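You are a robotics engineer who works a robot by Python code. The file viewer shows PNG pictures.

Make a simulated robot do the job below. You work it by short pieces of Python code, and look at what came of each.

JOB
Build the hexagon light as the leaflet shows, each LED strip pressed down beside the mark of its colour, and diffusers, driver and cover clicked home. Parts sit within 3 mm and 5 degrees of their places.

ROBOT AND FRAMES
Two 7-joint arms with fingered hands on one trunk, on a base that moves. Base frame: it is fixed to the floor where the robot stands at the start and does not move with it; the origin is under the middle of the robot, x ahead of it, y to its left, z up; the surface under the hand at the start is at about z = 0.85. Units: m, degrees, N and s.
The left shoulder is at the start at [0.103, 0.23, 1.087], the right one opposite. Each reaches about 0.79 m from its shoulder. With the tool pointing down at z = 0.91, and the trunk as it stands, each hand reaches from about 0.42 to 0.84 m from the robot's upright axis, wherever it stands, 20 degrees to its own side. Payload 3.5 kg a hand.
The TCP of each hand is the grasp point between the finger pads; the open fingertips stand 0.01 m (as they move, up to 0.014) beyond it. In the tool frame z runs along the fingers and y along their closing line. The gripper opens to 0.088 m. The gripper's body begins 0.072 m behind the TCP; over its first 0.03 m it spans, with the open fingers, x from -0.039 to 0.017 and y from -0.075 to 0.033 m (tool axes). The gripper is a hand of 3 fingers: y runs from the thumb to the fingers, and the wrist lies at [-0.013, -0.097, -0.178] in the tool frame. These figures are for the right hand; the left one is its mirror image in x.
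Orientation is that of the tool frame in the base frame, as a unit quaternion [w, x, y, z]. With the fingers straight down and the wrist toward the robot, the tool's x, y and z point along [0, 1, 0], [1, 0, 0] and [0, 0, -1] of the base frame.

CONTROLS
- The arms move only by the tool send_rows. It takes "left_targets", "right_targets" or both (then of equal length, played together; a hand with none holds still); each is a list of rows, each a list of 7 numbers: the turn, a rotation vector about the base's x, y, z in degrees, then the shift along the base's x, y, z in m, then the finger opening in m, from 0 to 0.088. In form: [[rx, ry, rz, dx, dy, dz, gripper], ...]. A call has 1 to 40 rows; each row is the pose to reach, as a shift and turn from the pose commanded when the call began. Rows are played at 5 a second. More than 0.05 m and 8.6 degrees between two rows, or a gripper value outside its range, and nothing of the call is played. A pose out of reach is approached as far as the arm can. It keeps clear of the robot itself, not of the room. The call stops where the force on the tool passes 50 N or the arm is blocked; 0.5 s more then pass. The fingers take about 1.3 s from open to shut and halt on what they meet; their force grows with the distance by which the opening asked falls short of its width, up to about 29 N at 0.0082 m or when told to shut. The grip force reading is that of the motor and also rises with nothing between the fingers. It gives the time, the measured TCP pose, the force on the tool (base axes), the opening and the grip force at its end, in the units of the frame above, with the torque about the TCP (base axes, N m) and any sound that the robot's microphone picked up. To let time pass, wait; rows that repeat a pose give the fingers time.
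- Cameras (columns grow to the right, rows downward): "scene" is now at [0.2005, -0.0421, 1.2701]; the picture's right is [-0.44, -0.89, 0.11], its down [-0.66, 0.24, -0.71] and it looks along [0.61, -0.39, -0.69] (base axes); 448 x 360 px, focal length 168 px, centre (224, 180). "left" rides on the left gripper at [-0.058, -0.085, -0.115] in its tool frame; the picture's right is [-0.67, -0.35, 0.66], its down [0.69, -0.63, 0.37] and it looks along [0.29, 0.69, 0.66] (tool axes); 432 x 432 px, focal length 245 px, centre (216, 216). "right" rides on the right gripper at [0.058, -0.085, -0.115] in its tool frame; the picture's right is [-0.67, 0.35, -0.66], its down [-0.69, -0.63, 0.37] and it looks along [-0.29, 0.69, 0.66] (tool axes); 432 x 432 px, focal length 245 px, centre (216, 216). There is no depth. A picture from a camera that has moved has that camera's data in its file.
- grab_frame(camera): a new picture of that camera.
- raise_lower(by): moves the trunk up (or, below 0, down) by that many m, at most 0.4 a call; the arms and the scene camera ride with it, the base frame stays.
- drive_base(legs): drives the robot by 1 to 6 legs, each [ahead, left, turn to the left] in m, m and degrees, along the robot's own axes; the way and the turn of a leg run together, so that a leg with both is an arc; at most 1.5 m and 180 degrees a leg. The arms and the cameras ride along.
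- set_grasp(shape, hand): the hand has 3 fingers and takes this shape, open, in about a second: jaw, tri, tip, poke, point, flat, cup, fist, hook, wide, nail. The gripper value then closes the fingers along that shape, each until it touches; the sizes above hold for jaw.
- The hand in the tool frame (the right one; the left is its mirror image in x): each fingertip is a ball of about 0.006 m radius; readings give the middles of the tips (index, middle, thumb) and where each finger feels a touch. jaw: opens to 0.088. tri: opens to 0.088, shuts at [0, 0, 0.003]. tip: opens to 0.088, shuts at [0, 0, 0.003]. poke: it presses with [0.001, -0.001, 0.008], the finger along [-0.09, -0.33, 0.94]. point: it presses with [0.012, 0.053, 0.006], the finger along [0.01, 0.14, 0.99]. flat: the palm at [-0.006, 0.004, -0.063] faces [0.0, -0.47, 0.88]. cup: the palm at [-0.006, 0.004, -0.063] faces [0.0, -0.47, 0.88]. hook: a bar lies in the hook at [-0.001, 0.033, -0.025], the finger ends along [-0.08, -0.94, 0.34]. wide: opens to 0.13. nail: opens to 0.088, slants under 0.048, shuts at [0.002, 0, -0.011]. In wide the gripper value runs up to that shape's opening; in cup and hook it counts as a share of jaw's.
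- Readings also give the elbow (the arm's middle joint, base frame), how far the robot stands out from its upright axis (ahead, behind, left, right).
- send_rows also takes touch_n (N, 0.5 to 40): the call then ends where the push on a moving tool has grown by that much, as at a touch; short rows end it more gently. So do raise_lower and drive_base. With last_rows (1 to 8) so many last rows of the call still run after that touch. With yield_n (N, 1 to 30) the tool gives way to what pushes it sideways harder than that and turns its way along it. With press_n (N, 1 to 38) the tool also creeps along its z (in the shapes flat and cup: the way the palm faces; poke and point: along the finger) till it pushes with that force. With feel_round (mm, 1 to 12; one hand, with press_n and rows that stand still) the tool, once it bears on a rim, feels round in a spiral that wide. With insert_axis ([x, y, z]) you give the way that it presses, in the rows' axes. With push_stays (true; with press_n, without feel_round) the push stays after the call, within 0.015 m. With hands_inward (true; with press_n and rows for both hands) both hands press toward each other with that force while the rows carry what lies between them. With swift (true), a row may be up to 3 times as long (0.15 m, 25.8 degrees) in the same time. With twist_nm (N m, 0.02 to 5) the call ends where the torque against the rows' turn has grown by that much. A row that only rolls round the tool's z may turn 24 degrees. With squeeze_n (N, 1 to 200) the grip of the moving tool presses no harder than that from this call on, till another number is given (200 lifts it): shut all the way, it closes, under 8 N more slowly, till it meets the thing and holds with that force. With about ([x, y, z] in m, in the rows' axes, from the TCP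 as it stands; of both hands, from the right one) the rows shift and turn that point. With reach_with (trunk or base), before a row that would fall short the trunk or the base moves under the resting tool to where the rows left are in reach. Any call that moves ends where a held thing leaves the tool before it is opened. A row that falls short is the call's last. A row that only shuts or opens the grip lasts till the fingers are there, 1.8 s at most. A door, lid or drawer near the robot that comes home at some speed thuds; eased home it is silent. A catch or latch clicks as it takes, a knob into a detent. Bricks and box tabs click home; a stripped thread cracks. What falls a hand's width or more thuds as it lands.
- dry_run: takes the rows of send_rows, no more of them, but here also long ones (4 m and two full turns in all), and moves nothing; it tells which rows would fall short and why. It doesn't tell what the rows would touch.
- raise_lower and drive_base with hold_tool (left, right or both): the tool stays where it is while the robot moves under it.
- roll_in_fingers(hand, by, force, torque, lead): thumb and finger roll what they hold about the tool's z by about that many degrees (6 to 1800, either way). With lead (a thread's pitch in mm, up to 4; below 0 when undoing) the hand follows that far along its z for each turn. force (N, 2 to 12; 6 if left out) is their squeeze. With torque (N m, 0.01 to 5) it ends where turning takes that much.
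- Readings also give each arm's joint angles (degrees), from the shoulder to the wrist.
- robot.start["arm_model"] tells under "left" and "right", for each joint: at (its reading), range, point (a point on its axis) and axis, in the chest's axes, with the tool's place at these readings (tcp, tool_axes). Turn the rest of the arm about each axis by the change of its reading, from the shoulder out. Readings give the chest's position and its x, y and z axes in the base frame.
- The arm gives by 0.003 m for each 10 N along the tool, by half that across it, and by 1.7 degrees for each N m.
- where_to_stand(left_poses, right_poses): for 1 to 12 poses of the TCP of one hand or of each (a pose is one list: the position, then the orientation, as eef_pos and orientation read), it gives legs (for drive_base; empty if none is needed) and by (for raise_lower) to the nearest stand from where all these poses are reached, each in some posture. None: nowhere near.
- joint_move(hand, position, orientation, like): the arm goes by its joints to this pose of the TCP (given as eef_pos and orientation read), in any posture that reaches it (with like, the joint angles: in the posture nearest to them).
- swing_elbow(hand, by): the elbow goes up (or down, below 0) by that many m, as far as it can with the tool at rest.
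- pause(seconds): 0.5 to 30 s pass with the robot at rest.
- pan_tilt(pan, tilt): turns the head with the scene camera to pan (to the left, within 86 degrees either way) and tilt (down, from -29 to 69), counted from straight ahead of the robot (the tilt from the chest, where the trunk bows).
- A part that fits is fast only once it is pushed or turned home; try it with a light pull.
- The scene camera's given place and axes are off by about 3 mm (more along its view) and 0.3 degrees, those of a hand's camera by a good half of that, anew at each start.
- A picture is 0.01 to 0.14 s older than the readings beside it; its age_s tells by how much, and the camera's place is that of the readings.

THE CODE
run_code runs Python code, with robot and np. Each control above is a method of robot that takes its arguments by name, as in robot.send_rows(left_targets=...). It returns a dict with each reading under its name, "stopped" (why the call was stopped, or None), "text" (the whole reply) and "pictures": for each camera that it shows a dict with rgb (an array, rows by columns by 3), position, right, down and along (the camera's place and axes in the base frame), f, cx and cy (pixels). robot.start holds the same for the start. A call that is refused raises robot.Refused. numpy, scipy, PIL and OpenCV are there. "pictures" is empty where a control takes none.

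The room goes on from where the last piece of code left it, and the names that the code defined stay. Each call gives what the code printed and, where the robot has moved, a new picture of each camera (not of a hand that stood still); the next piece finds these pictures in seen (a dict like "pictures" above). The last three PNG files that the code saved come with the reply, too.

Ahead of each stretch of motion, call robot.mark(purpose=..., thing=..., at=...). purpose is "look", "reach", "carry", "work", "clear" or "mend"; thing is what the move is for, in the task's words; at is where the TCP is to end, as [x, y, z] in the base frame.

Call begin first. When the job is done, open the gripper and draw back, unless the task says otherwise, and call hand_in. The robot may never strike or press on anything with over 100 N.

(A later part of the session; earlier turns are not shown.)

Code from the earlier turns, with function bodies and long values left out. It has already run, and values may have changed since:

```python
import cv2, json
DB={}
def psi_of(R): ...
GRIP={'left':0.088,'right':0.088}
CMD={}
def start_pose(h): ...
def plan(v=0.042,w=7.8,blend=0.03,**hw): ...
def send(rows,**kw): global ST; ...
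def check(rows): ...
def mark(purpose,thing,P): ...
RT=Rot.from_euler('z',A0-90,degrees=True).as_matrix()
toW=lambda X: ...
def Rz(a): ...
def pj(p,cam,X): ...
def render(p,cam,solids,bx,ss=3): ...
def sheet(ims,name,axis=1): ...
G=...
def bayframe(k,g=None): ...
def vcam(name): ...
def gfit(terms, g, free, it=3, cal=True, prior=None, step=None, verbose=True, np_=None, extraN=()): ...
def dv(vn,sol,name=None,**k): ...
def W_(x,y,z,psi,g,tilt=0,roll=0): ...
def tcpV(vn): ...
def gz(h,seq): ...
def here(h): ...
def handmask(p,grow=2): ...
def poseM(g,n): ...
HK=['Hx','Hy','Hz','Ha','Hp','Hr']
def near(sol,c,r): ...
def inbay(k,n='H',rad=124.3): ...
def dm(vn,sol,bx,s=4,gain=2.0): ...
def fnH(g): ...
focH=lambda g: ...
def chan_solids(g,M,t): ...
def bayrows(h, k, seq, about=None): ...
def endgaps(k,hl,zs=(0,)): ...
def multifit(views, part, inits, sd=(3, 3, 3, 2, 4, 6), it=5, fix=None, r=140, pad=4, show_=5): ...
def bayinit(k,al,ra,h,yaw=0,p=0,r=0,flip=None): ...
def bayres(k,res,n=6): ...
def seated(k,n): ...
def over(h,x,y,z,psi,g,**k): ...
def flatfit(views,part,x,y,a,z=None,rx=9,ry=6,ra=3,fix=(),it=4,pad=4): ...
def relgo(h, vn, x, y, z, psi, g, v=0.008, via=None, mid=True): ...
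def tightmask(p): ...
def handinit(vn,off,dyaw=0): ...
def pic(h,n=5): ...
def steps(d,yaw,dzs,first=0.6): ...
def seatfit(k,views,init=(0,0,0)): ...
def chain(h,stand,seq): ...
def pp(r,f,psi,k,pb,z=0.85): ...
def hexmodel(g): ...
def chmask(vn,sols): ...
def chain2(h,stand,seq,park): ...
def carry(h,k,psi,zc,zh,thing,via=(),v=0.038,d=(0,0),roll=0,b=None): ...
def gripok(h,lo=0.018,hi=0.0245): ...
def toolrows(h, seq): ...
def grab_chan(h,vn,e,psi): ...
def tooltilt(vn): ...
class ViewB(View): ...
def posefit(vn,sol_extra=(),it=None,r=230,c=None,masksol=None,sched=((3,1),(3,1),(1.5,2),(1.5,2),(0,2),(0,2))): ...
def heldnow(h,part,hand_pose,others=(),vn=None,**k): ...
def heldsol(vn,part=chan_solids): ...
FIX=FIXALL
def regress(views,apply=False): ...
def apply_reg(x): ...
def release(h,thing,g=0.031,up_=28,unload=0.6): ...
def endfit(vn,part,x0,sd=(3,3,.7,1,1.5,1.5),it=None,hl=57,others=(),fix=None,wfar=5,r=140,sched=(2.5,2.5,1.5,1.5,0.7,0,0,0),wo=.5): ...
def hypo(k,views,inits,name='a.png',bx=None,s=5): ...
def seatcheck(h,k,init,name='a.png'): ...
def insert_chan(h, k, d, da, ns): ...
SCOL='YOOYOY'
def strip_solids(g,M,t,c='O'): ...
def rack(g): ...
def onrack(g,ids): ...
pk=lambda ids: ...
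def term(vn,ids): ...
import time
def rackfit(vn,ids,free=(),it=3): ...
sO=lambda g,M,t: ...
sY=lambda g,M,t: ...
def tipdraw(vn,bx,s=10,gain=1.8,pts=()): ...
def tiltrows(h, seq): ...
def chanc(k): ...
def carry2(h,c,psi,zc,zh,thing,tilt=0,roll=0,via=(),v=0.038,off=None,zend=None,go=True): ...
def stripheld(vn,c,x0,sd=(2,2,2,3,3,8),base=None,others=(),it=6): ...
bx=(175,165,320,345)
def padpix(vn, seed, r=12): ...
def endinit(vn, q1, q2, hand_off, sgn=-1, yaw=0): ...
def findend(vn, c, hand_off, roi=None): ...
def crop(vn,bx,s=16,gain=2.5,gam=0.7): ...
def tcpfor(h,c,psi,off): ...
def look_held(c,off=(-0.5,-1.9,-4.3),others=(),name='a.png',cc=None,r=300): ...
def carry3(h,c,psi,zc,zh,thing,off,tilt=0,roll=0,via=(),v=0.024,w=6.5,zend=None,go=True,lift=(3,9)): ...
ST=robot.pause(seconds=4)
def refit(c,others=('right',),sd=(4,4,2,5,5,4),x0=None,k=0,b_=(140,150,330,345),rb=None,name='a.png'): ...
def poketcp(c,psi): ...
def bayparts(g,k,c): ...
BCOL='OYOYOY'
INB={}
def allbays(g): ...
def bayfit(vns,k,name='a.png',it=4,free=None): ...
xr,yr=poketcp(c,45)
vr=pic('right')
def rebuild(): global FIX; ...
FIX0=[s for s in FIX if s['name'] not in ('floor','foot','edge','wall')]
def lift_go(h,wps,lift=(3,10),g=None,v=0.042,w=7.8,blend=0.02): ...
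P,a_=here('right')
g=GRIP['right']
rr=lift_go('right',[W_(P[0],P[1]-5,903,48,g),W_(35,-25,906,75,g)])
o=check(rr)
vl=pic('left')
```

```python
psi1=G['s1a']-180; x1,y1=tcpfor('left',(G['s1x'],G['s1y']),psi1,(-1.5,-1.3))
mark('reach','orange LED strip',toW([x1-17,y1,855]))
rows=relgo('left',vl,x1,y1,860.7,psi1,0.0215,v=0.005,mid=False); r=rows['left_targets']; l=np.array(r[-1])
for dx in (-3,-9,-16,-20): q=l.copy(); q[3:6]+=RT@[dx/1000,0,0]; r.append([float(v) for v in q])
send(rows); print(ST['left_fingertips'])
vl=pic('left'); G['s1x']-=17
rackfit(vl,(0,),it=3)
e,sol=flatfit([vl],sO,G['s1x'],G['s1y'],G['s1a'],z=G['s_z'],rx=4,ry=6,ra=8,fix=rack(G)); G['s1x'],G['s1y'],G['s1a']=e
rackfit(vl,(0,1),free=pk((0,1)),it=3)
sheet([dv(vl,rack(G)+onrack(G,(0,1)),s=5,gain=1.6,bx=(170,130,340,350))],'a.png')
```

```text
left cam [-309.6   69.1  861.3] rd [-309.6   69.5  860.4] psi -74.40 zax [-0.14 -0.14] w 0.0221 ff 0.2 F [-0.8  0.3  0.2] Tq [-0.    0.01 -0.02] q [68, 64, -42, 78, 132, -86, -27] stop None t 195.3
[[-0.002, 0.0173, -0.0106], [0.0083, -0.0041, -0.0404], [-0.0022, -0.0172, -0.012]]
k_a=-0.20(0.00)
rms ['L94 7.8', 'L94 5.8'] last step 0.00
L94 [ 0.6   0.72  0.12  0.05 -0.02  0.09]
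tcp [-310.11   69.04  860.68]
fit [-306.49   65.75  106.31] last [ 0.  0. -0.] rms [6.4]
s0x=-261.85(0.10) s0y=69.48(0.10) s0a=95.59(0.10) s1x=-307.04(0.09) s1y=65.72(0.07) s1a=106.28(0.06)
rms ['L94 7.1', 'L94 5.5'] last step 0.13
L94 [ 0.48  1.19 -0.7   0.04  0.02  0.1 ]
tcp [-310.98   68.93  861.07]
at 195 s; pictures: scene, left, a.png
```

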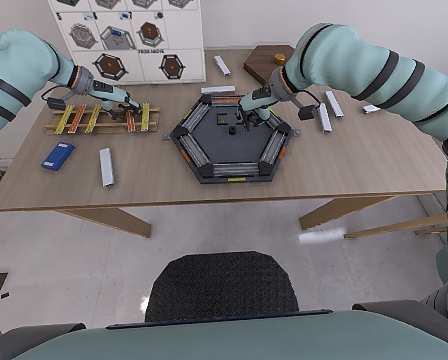

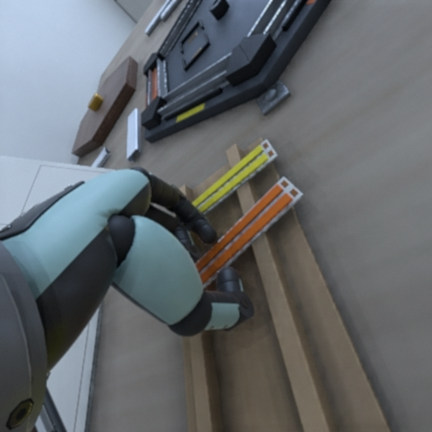

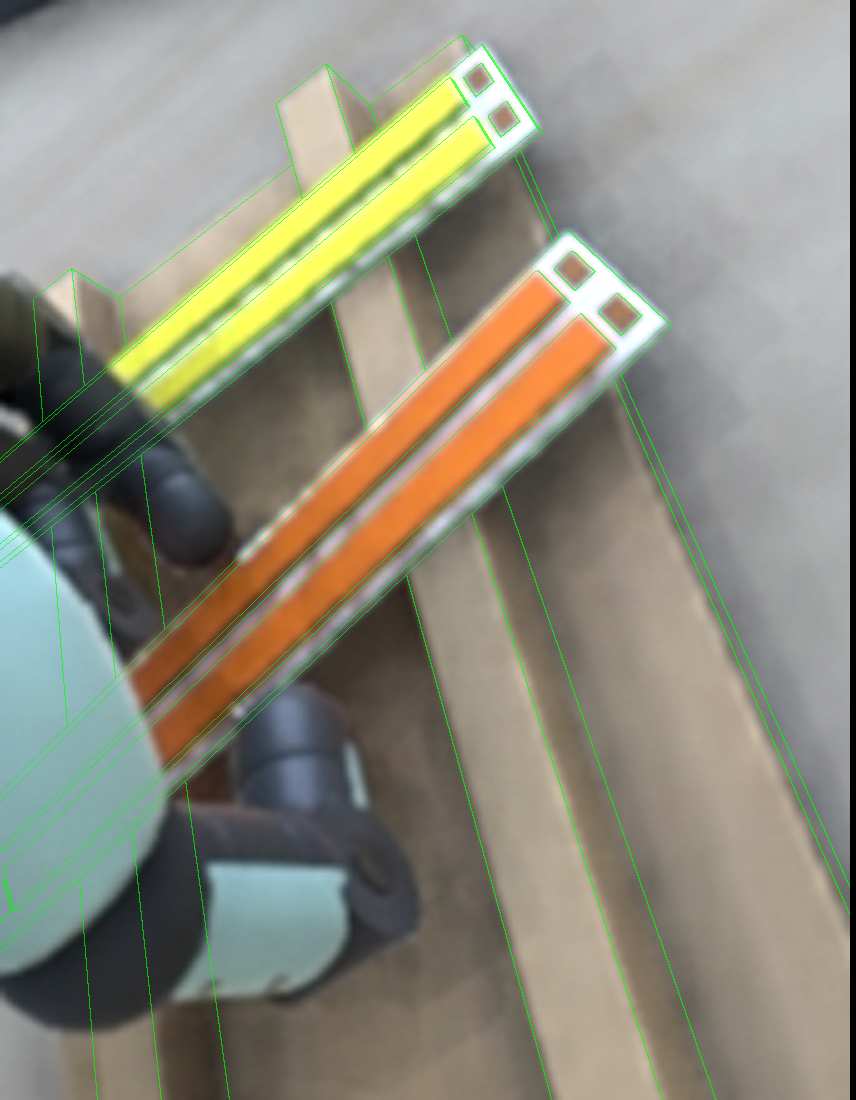

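```python
def sink(vn,i,zt_=855.1,g=0.0215,via=None):
    psi=G['s%da'%i]-180; x,y=tcpfor('left',(G['s%dx'%i],G['s%dy'%i]),psi,(-2.0,-1.35))
    rows=relgo('left',vn,x,y,zt_,psi,g,v=0.005,mid=False,via=via); send(rows,touch_n=3)
def inhand(i,ids):
    vl=pic('left'); rackfit(vl,ids,it=4); P,R=tcpV(vl)
    o=R.T@(np.array([G['s%dx'%i],G['s%dy'%i],G['s_z']])-P); print(vl,'strip in hand',o.round(2),'yaw %.2f'%((G['s%da'%i]-psi_of(RT@R)+90)%180-90),'tips',ST['left_fingertips']); return vl,o
sink(vl,1,via=859.5); vl,o=inhand(1,(0,1))
```

```text
left cam [-304.    68.6  853.7] rd [-305.1   67.9  854. ] psi -74.08 zax [0.03 0.32] w 0.0221 ff 0.0 F [ 0.1 -0.1 -0.4] Tq [-0.01 -0.01  0.02] q [67, 64, -42, 80, 130, -84, -27] stop None t 196.2
k_a=-0.20(0.00)
rms ['L95 8.7', 'L95 5.6'] last step 0.00
L95 [-0.39  0.64 -0.84  0.02  0.05 -0.06]
tcp [-304.99   68.69  854.15]
L95 strip in hand [ -2.25  -2.77 -10.28] yaw 0.34 tips [[-0.002, 0.0173, -0.0106], [0.0083, -0.0041, -0.0404], [-0.0022, -0.0172, -0.012]]
at 196 s; pictures: scene, left
```

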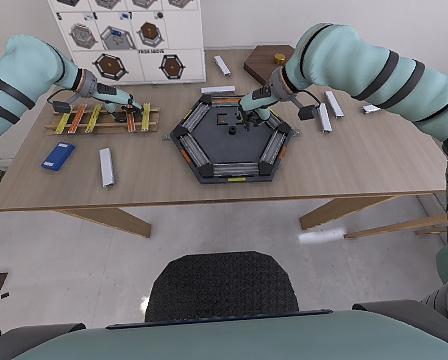

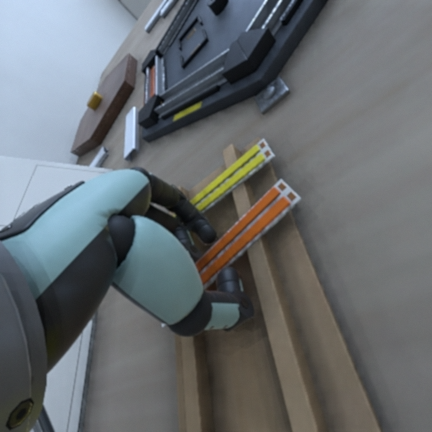

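```python
send(toolrows('left',[(0,-0.8,0.9,0.0185),(0,-0.8,0.9,0.0)]),squeeze_n=1.5); vl,o=inhand(1,(0,))
x0=[G['s1x'],G['s1y'],G['s_z'],G['s1a']-180,0,0]
sol=stripheld(vl,'O',x0,base=rack(G),sd=(1.5,1.5,1,3,2,4)); print([round(float(G[k]),2) for k in HK])
sheet([dv(vl,sol,s=5,gain=1.7,bx=bx,plain=True),dv(vl,sol,s=5,gain=1.7,bx=bx)],'a.png')
```

```text
left cam [-304.4   69.2  855.9] rd [-305.2   67.9  856. ] psi -74.03 zax [-0.02  0.43] w 0.0166 ff 1.1 F [-0.1 -0.7  0.2] Tq [-0.    0.01  0.01] q [67, 64, -42, 80, 130, -84, -27] stop None t 197.4
    {'left_touch': [[-0.0025, 0.0091, -0.0097], None, [-0.0025, -0.0098, -0.0114]]}
k_a=-0.20(0.00)
rms ['L96 13.4', 'L96 5.4'] last step 0.00
L96 [ 0.68  0.76 -1.11  0.09  0.15 -0.06]
tcp [-305.66   68.07  855.67]
L96 strip in hand [-1.85 -1.96 -8.76] yaw 0.38 tips [[-0.0014, 0.0133, -0.0098], [0.0081, -0.0024, -0.041], [-0.0028, -0.0172, -0.0121]]
   in hand [-1.57 -2.06 -9.09] yaw -0.63 last [ 0.05  0.01 -0.06 -0.01 -0.01  0.04] sd [0.19 0.11 0.23 0.33 0.42 0.58]
[-307.21, 65.96, 864.74, -74.73, -0.38, -1.73]
at 197 s; pictures: scene, left, a.png
```

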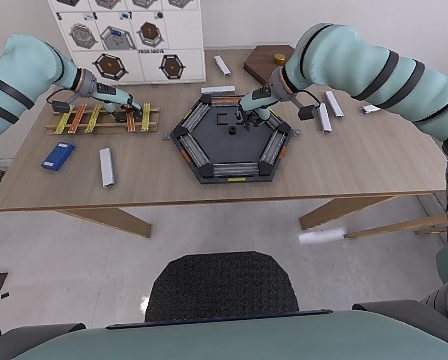

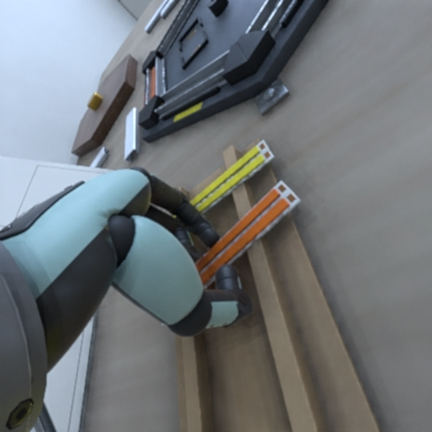

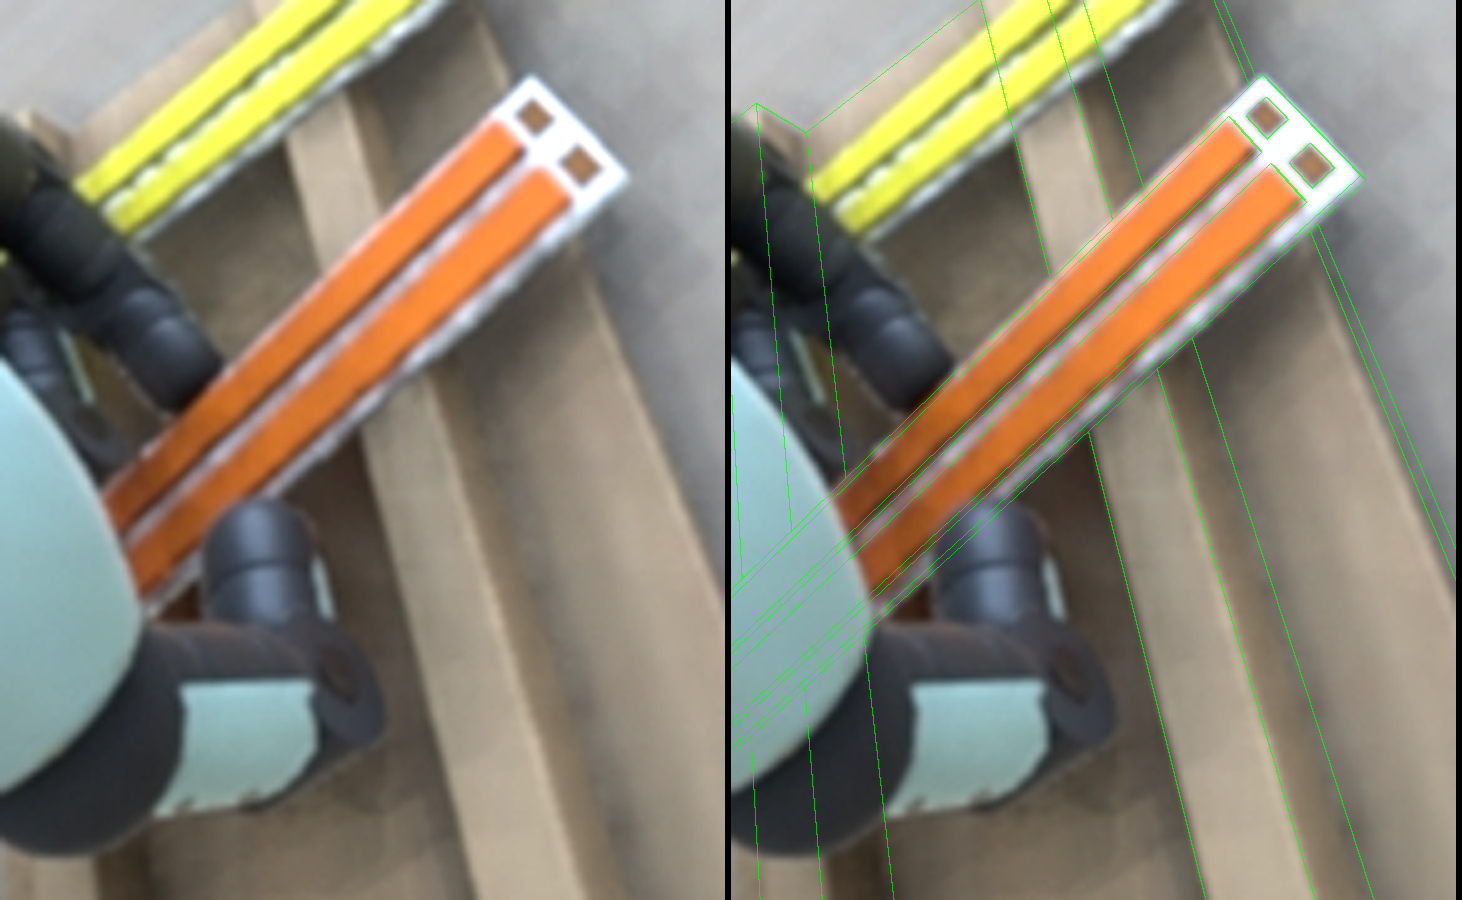

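```python
c,a=chanc(4); mark('carry','orange LED strip',toW([c[0],c[1],868]))
send(gz('left',[(2,0),(6,0),(10,0),(12,0)]),squeeze_n=1.2); print(ST['left_fingertips'])
v0=vl; vl=pic('left'); rackfit(vl,(0,),it=3)
x0=findend(vl,'O',(-1.6,-2.0,-9.0))
sol=stripheld(vl,'O',x0,base=rack(G),sd=(1.5,1.5,1,3,4,4)); print([round(float(G[k]),2) for k in HK])
a_,b_2=[DB[v]['rgb'][165:345,175:320].astype(float) for v in (v0,vl)]
sheet([dv(vl,sol,s=5,gain=1.7,bx=bx),cv2.resize(np.clip(128+2*(b_2-a_*b_2.mean()/a_.mean()),0,255).astype(np.uint8),None,fx=5,fy=5)],'a.png')
```

```text
left cam [-303.3   68.4  868. ] rd [-306.8   69.3  868.2] psi -74.11 zax [0.05 0.29] w 0.016 ff 0.7 F [-0.4 -0.7 -0.2] Tq [-0.03 -0.03 -0.02] q [69, 64, -42, 80, 131, -86, -25] stop None t 198.6
    {'left_touch': [[-0.0025, 0.0092, -0.0097], None, [-0.0014, -0.0099, -0.0117]]}
[[-0.0014, 0.0133, -0.0098], [0.0081, -0.0031, -0.0415], [-0.0022, -0.0151, -0.0117]]
k_a=-0.20(0.00)
rms ['L97 15.7', 'L97 5.8'] last step 0.00
L97 [ 0.02  1.15 -0.62 -0.04 -0.01  0.01]
tcp [-304.69   68.74  867.93]
search 0.99 [-306.2   66.6  876.9  -74.1   -1.     0. ]
   in hand [-1.69 -2.07 -9.19] yaw -0.91 last [-0.03 -0.01  0.03 -0.06 -0.09 -0.03] sd [0.2  0.14 0.24 0.44 0.55 0.67]
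[-306.22, 66.5, 877.1, -74.99, -1.62, -1.74]
at 199 s; pictures: scene, left, a.png
```

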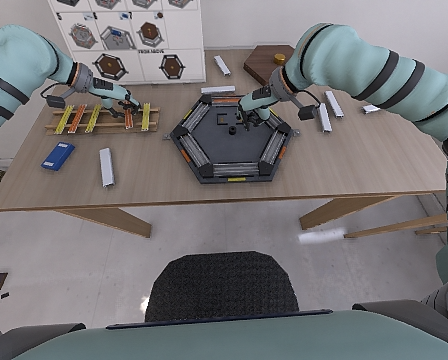

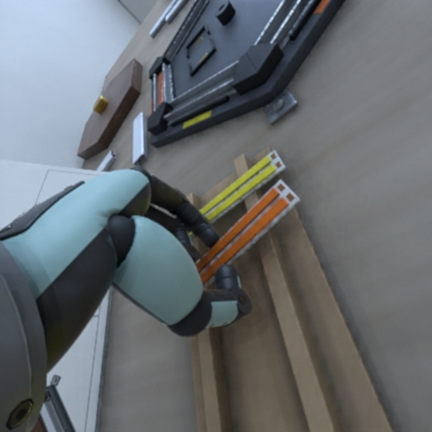

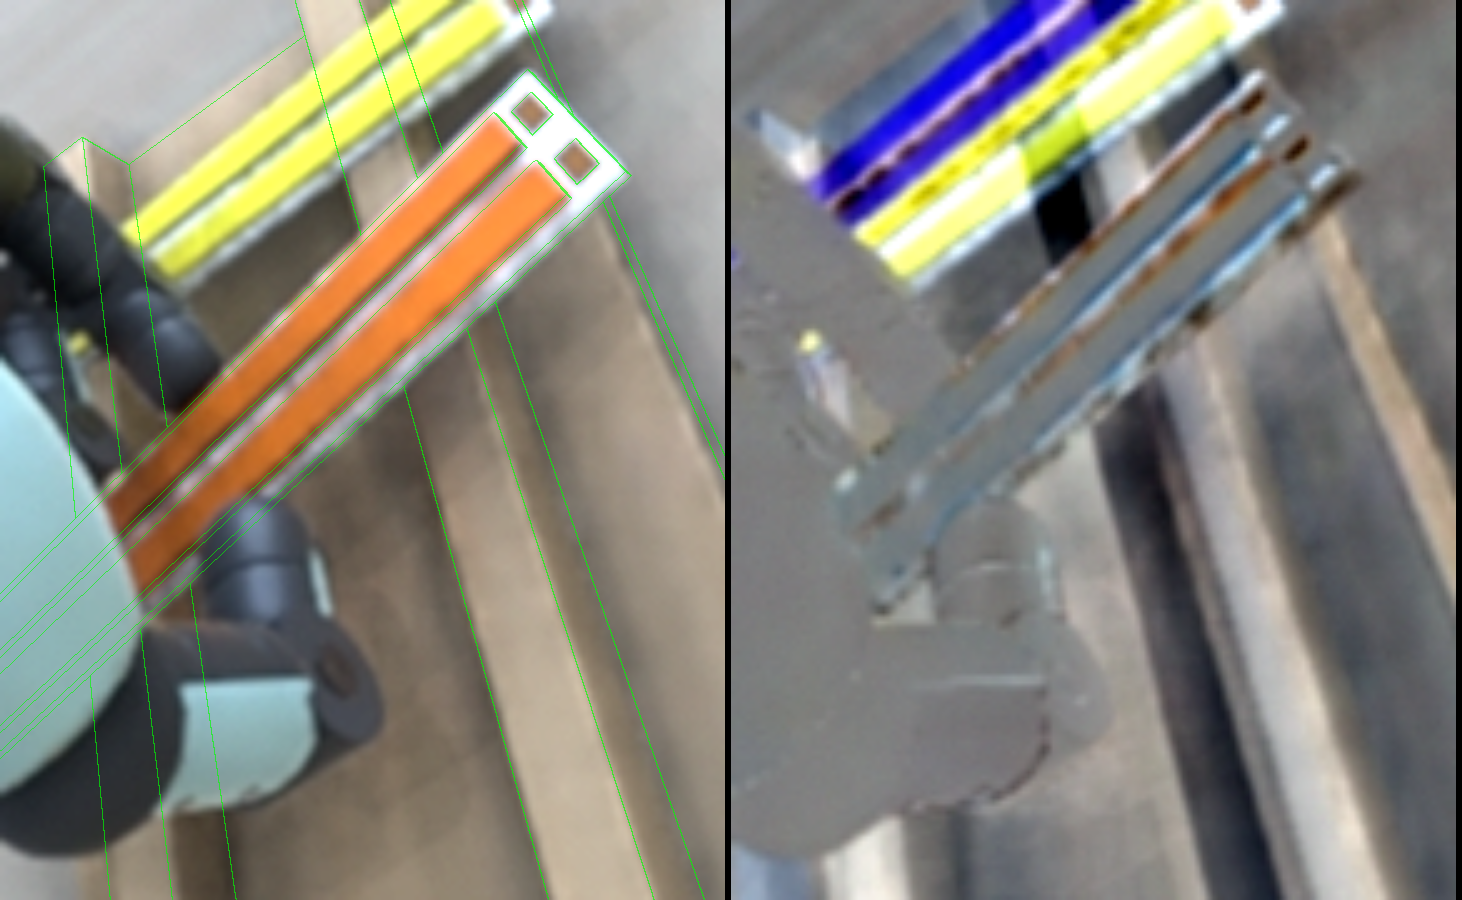

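```python
ONR=[0,3,4,5]
def bpsi(k,ref): 
    a=chanc(k)[1]; return a+180*round((ref-a)/180)
def hover_fit(k,c,off,pitch,others=('right',)):
    vl=pic('left'); P,R=tcpV(vl); s0=strip_solids(G,Rz(psi_of(RT@R)),P+R@np.array(off),c); posefit(vl,s0)
    x0=findend(vl,c,off); return refit(c,x0=list(x0),k=k,others=others,sd=(1.5,1.5,1,4,4,4),b_=(150,160,340,350))
SOFF=np.array([-1.65,-2.05,-9.1]); c,a=chanc(4); psi=bpsi(4,-60)+0.8
ok=carry3('left',c,psi,884,876,'orange LED strip',SOFF,roll=9,zend=867,lift=(2,6),v=0.034,w=7)
print(ST['left_fingertips'])
if ok: vl,d,da=hover_fit(4,'O',SOFF,7)
```

```text
12 rows; every row is in reach
left cam [-109.4  -60.2  875.3] rd [-109.8  -60.9  874.5] psi -59.43 zax [-4.22  7.54] w 0.016 ff 1.2 F [-0.  -0.4 -0.1] Tq [ 0.02  0.04 -0.01] q [76, 57, -56, 127, 83, -79, 47] stop None t 201.5
    {'left_touch': [[-0.0015, 0.0093, -0.0105], None, [-0.0018, -0.0102, -0.012]]}
[[-0.0014, 0.0133, -0.0098], [0.0081, -0.0031, -0.0415], [-0.0022, -0.0151, -0.0117]]
search 0.98 [-110.1  -63.5  884.9  -59.7    7.     0. ]
L99 ['R100'] tcp [-109.85  -59.82  876.17]
   in hand [-1.7  -1.   -7.74] yaw -0.56 last [-0.   -0.02 -0.    0.01 -0.   -0.05] sd [0.08 0.08 0.08 0.1  0.1  0.51]
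bay 4 along 0.35 radial 0.37 above plate 22.72 yaw -0.02 pitch 6.42 roll -1.49
   ends (along,radial,height): [[56.49, 0.35, 29.04], [-55.8, 0.39, 16.41]]
   channel at [0.27, -0.21, -0.15]
at 201 s; pictures: scene, left, a.png
```

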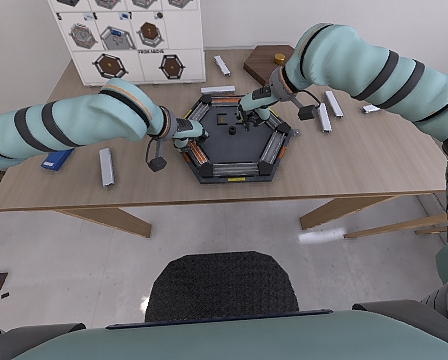

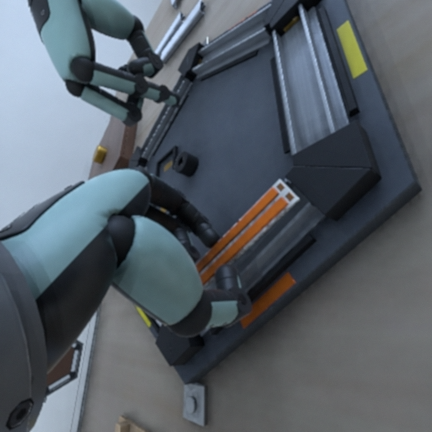

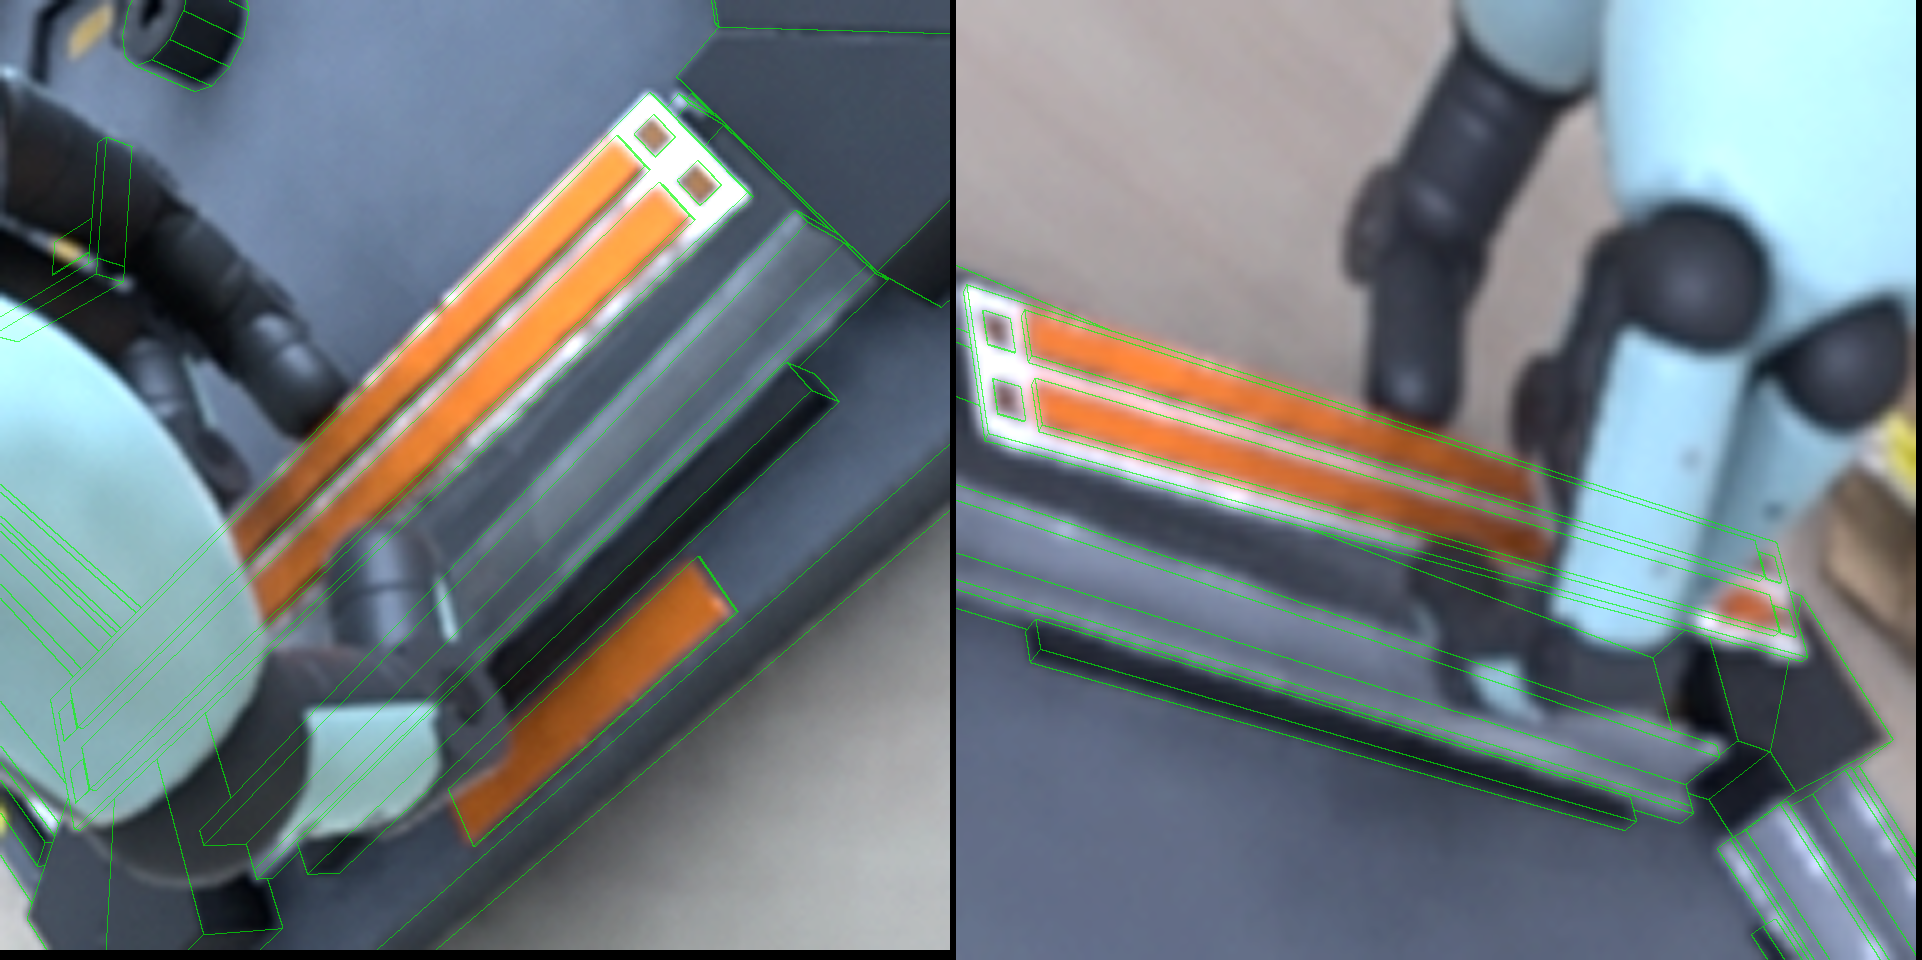

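```python
def jointfit(k,c,vns,it=3,part=None,hl=56.5,name=None,extra=None):
    n='b%d'%k; cc=chanc(k)[0]; part=part or (lambda g:strip_solids(g,*poseM(g,'H'),c)); inb=lambda g:bayparts(g,k,BCOL[k] if k in INB else None)
    keys=[n+'x',n+'y',n+'a']+list(HK); terms=[]
    for vn in vns:
        terms.append((vn,lambda g:near(hexmodel(g),cc,150)+inb(g)+part(g),keys,dict(focus=lambda g:inb(g)+part(g),pad=4)))
    for vn in vns:
        lab,_=render(DB[vn],vcam(vn),inb(G)+part(G),(0,0,432,432),1); mk=cv2.dilate((lab>0).astype(np.uint8),np.ones((7,7),np.uint8))>0
        terms.append((vn,lambda g:near(hexmodel(g)+FIX,cc,230),[],dict(pad=4,mask=mk)))
    pr={q:(G[q],s) for q,s in zip(keys,(.7,.7,.4,1.5,1.5,1.5,1.5,2,3))}
    gfit(terms,G,keys,it=it,cal=False,prior=pr,np_=np.array([1.,1,1,.08,.08,.08]),step={n+'a':.3,'Ha':.3,'Hp':.4,'Hr':1.5},verbose=0); rebuild()
    cen,a=chanc(k); Mc=Rz(a); Mh,th=poseM(G,'H'); P,R=tcpV(vns[0])
    ends=[Mc.T@(Mh@[s*hl,0,0]+th-cen) for s in (1,-1)]; ends.sort(key=lambda e:np.linalg.norm(Mc@e+cen-vcam(vns[0])[0]))
    d=Mc.T@(th-cen); da=(G['Ha']-a+90)%180-90
    print('  channel',[round(float(G[n+q]),2) for q in 'xya'],'| part vs channel',d.round(2),'yaw %.2f pitch %.2f roll %.2f'%(da,G['Hp'],G['Hr']),'near',ends[0].round(2),'far',ends[1].round(2),'| in hand',(R.T@(th-P)).round(2))
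    if name:
        sol=near(hexmodel(G),cc,150)+inb(G)+part(G); ims=[]
        for vn in vns:
            q=np.vstack([pj(DB[vn],vcam(vn),s['V'])[0] for s in inb(G)+part(G)]); b=np.r_[q.min(0)-10,q.max(0)+10].astype(int).clip(0,432); s=int(min(8,950/max(b[2]-b[0],b[3]-b[1])))
            ims.append(dv(vn,sol,s=s,gain=1.8,bx=tuple(b)))
        sheet(ims,name)
    return d,da,ends
t0=time.time(); d,da,ends=jointfit(4,'O',['L99','R100'],name='a.png'); print(time.time()-t0)
```

```text
channel [0.64, 0.05, -0.02] | part vs channel [-0.22  0.37 22.75] yaw 0.00 pitch 6.41 roll -1.52 near [-56.37   0.37  16.45] far [55.92  0.37 29.06] | in hand [-1.63 -0.91 -7.69]
34.081254720687866
at 201 s; pictures: a.png
```

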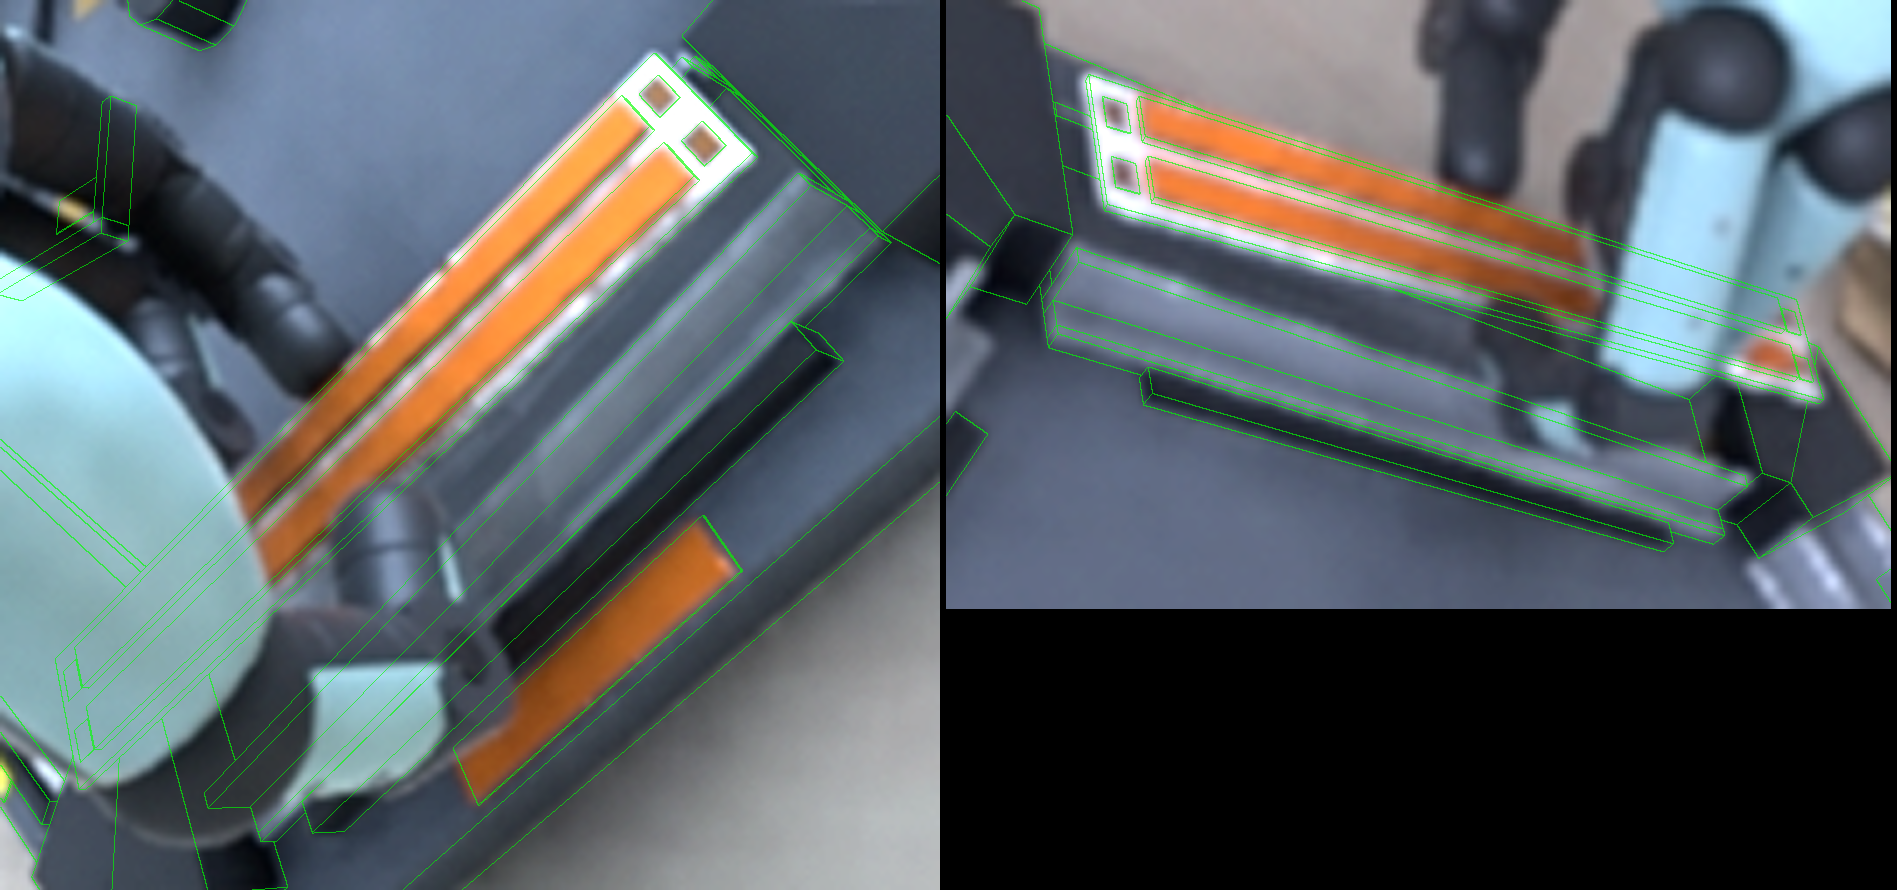

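```python
def lower_strip(k,c,d,da,ends,sides=('right',)):
    ns=np.sign(ends[0][0]); al=ns*56.6-(ends[0][0]+G['b%dx'%k]); r=-d[1]
    P,R=tcpV(VL); zn=min((P+R@np.array([x,0,-4.2]))[2] for x in (-5.5,2)); dzz=G['zp']+G['c_wh']+0.5-zn
    print('  shift %.2f %.2f %.2f yaw %.2f'%(al,r,dzz,-da))
    send(bayrows('left',k,[(al*.7,r*.7,dzz*.3,-da*.7),(al,r,dzz*.65,-da),(al,r,dzz*.88,-da),(al,r,dzz,-da)]))
    M,_=bayframe(k); x=np.array([G[q] for q in HK]); x[:3]+=M@[al,r,dzz]; x[3]-=da; return list(x)
print([k for k in G if k.startswith('z')])
G.setdefault('zp',bayframe(0)[1][2]); print(G['zp'])
VL='L99'; x0=lower_strip(4,'O',d,da,ends); print(ST['left_fingertips'])
vl,d,da=refit('O',x0=x0,k=4,sd=(1.5,1.5,1.5,3,3,4),b_=(150,160,340,350))
```

```text
['zt']
860.8409370272162
  shift -0.87 -0.37 -8.12 yaw -0.00
left cam [-108.5  -59.2  868.9] rd [-109.7  -60.1  867.8] psi -59.47 zax [-4.17  7.59] w 0.0159 ff 1.0 F [-0.5  1.4  1.6] Tq [ 0.02 -0.04  0.  ] q [76, 57, -57, 127, 82, -79, 47] stop None t 202.6
    {'left_touch': [[-0.0039, 0.0091, -0.0076], None, [-0.0018, -0.0104, -0.0122]]}
[[-0.0021, 0.0139, -0.0113], [0.0081, -0.0031, -0.0415], [-0.0022, -0.0151, -0.0117]]
L101 ['R102'] tcp [-108.56  -59.44  868.69]
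   in hand [-1.65 -1.22 -8.17] yaw -0.96 last [ 0.01 -0.   -0.   -0.01  0.    0.03] sd [0.08 0.08 0.08 0.1  0.1  0.49]
bay 4 along 0.02 radial -0.72 above plate 15.68 yaw -0.39 pitch 6.21 roll -0.36
   ends (along,radial,height): [[56.18, -1.1, 21.79], [-56.15, -0.35, 9.57]]
   channel at [0.64, 0.05, -0.02]
at 203 s; pictures: scene, left, a.png
```

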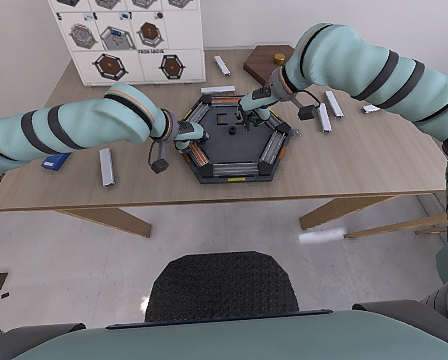

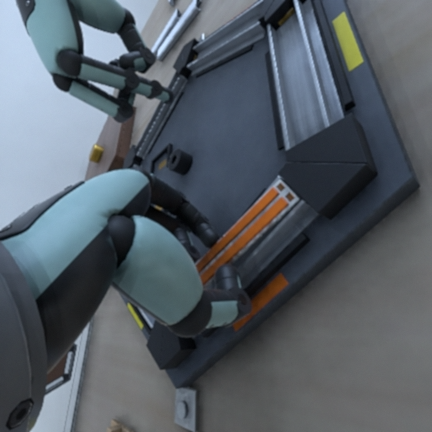

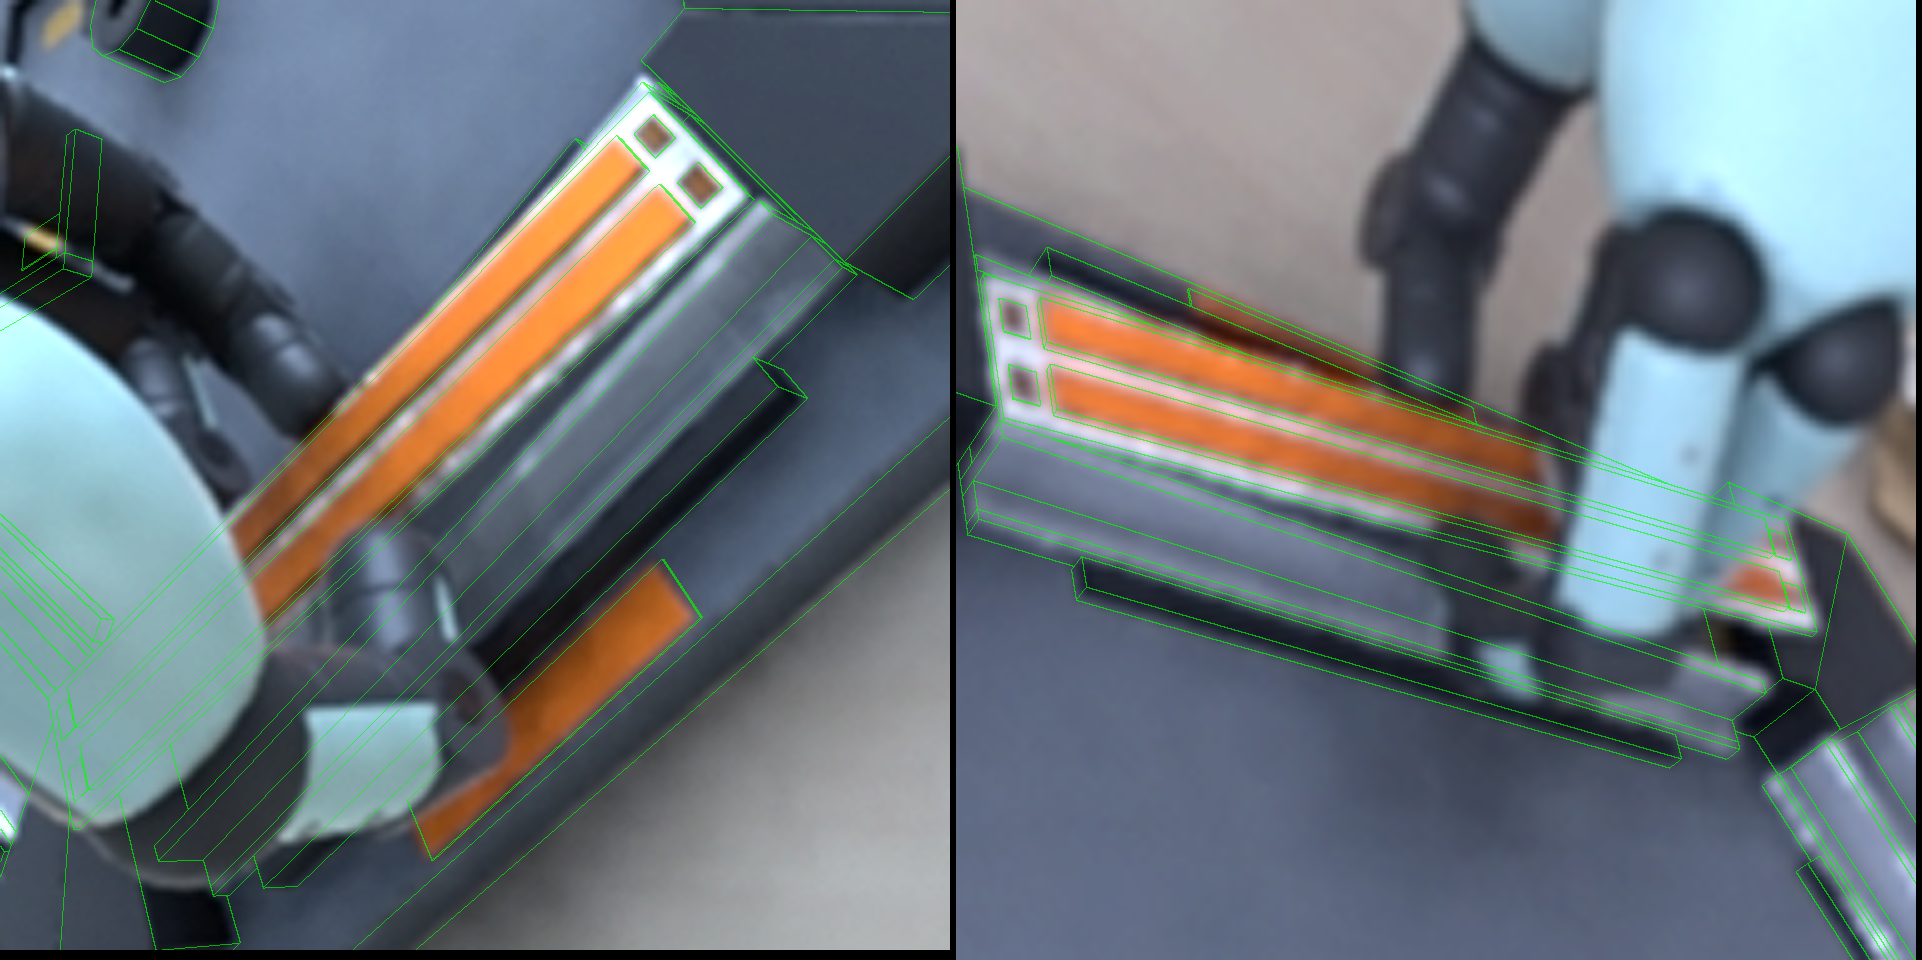

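```python
send(bayrows('left',4,[(-0.3,0.7,0.1,0.3,0),(-0.3,0.7,0.1,0.3,0),(-0.3,0.7,0.5,0.3,0.0215)])); print(ST['left_fingertips'])
def seated_check(k,others=('right',)):
    m='t%d'%k
    for q in 'xyaz': G[m+q]=0.
    G[m+'z']=0.9; INB[k]=True
    vl=pic('left'); on=[pic(o) for o in others]
    for v in [vl]+on: posefit(v,bayparts(G,k,BCOL[k]),c=chanc(k)[0])
    bayfit([vl]+on,k,it=3); rebuild()
seated_check(4)
```

```text
left cam [-109.7  -61.7  869.1] rd [-109.9  -60.7  869.1] psi -58.94 zax [-4.3   7.39] w 0.0201 ff 0.0 F [-0.1  0.3  0.3] Tq [ 0.   -0.01  0.01] q [76, 57, -57, 127, 82, -79, 48] stop None t 203.7
[[-0.002, 0.0148, -0.0102], [0.0081, -0.0031, -0.0415], [-0.0013, -0.0179, -0.0122]]
b4x=0.18(0.16) b4y=-0.09(0.04) b4a=-0.06(0.06) t4x=0.79(0.18) t4y=0.05(0.09) t4a=-0.28(0.11) t4z=0.86(0.08)
rms ['L103 5.5', 'L103 4.5', 'R104 4.3', 'R104 3.6'] last step 0.20
L103 tcp [-109.86  -60.41  869.31]
R104 tcp [ 35.9  -26.48 905.89]
at 204 s; pictures: scene, left
```

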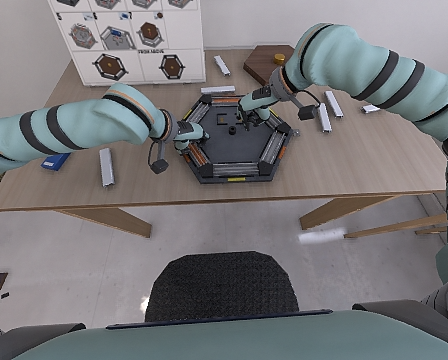

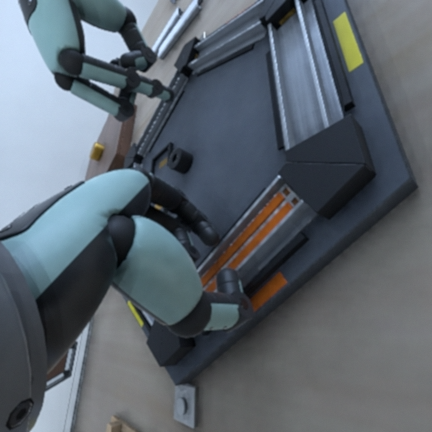

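```python
def left_to_strip(i,zh=874,g=0.0215,via=(),zc=895):
    P,a_=here('left'); R0=start_pose('left')[1]; psi=G['s%da'%i]-180; x1,y1=tcpfor('left',(G['s%dx'%i],G['s%dy'%i]),psi,(-2.0,-1.35))
    rows=lift_go('left',[(toW([P[0],P[1],zc]),R0,g)]+list(via)+[W_(x1+10,y1,zc-2,psi,g),W_(x1,y1,zh,psi,g)],g=g,w=8)
    o=check(rows)
    if 'every row' not in o['text']: return False
    mark('reach',('orange' if SCOL[i]=='O' else 'yellow')+' LED strip',toW([x1,y1,855])); send(rows); return True
def press_strip(k,psi,via=()):
    thing=('orange' if BCOL[k]=='O' else 'yellow')+' LED strip'; c,a=chanc(k); xr,yr=poketcp(c,psi); g=GRIP['right']; P,_=here('right')
    u=P[:2]-[xr,yr]; u=u/np.linalg.norm(u)*6
    rr=plan(v=0.04,blend=0.015,right=list(via)+[W_(xr+u[0],yr+u[1],897,psi,g),W_(xr,yr,881,psi,g)]); o=check(rr)
    if 'every row' not in o['text']: return False
    mark('reach',thing,toW([xr,yr,876])); send(rr)
    vr=pic('right'); posefit(vr,bayparts(G,k,BCOL[k])); P=tcpV(vr)[0]; dx,dy=xr-P[0],yr-P[1]; print('   off',round(dx,1),round(dy,1),'z',P[2].round(1))
    mark('work',thing,toW([xr,yr,873]))
    rows={'right_targets':[[0.,0.,0.]+[float(v) for v in RT@np.array([dx,dy,z-P[2]])/1000]+[g] for z in (878,875.5,873.5,871.5,869.5,867.5)]}
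    send(rows,touch_n=10); return True
G.update(s4x=-463,s4y=70,s4a=91,s5x=-501,s5y=70,s5a=91)
if left_to_strip(4,zh=878): press_strip(4,75)
```

```text
13 rows; every row is in reach
left cam [-460.3   73.7  876.1] rd [-461.2   74.1  877.2] psi -89.11 zax [-0.09  0.29] w 0.0219 ff 0.0 F [-1.1 -0.5  0.5] Tq [ 0.04 -0.02 -0.01] q [76, 62, -40, 39, 151, -123, -51] stop None t 207.4
6 rows; every row is in reach
right cam [-107.1  -61.2  883. ] rd [-105.7  -60.5  882.2] psi 74.99 zax [0.05 0.17] w 0.0 ff 0.1 F [ 0.3  0.9 -0.7] Tq [ 0.01 -0.03 -0.03] q [88, 40, -63, 108, 96, -71, 31] stop None t 209.1
   off -1.2 -0.6 z 882.0
right cam [-109.   -62.2  876.4] rd [-109.1  -60.2  874.6] psi 75.06 zax [0.   0.08] w 0.0 ff 0.0 F [ 0.3 -0.1  0.8] Tq [-0.03  0.05 -0.03] q [88, 39, -64, 107, 95, -71, 30] stop stopped in row 5 (right hand): the force on the tool changed by as much as was asked; the commanded pose now lies on the row's line, as far along as the tool got t 210.7
    {'right_touch': [[0.0043, 0.0025, 0.0078], None, None], 'heard': 'snap', 'stopped in row 5 (right hand)': "the force on the tool changed by as much as was asked; the commanded pose now lies on the row's line, as far along as the tool got"}
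at 211 s; pictures: scene, right, left
```

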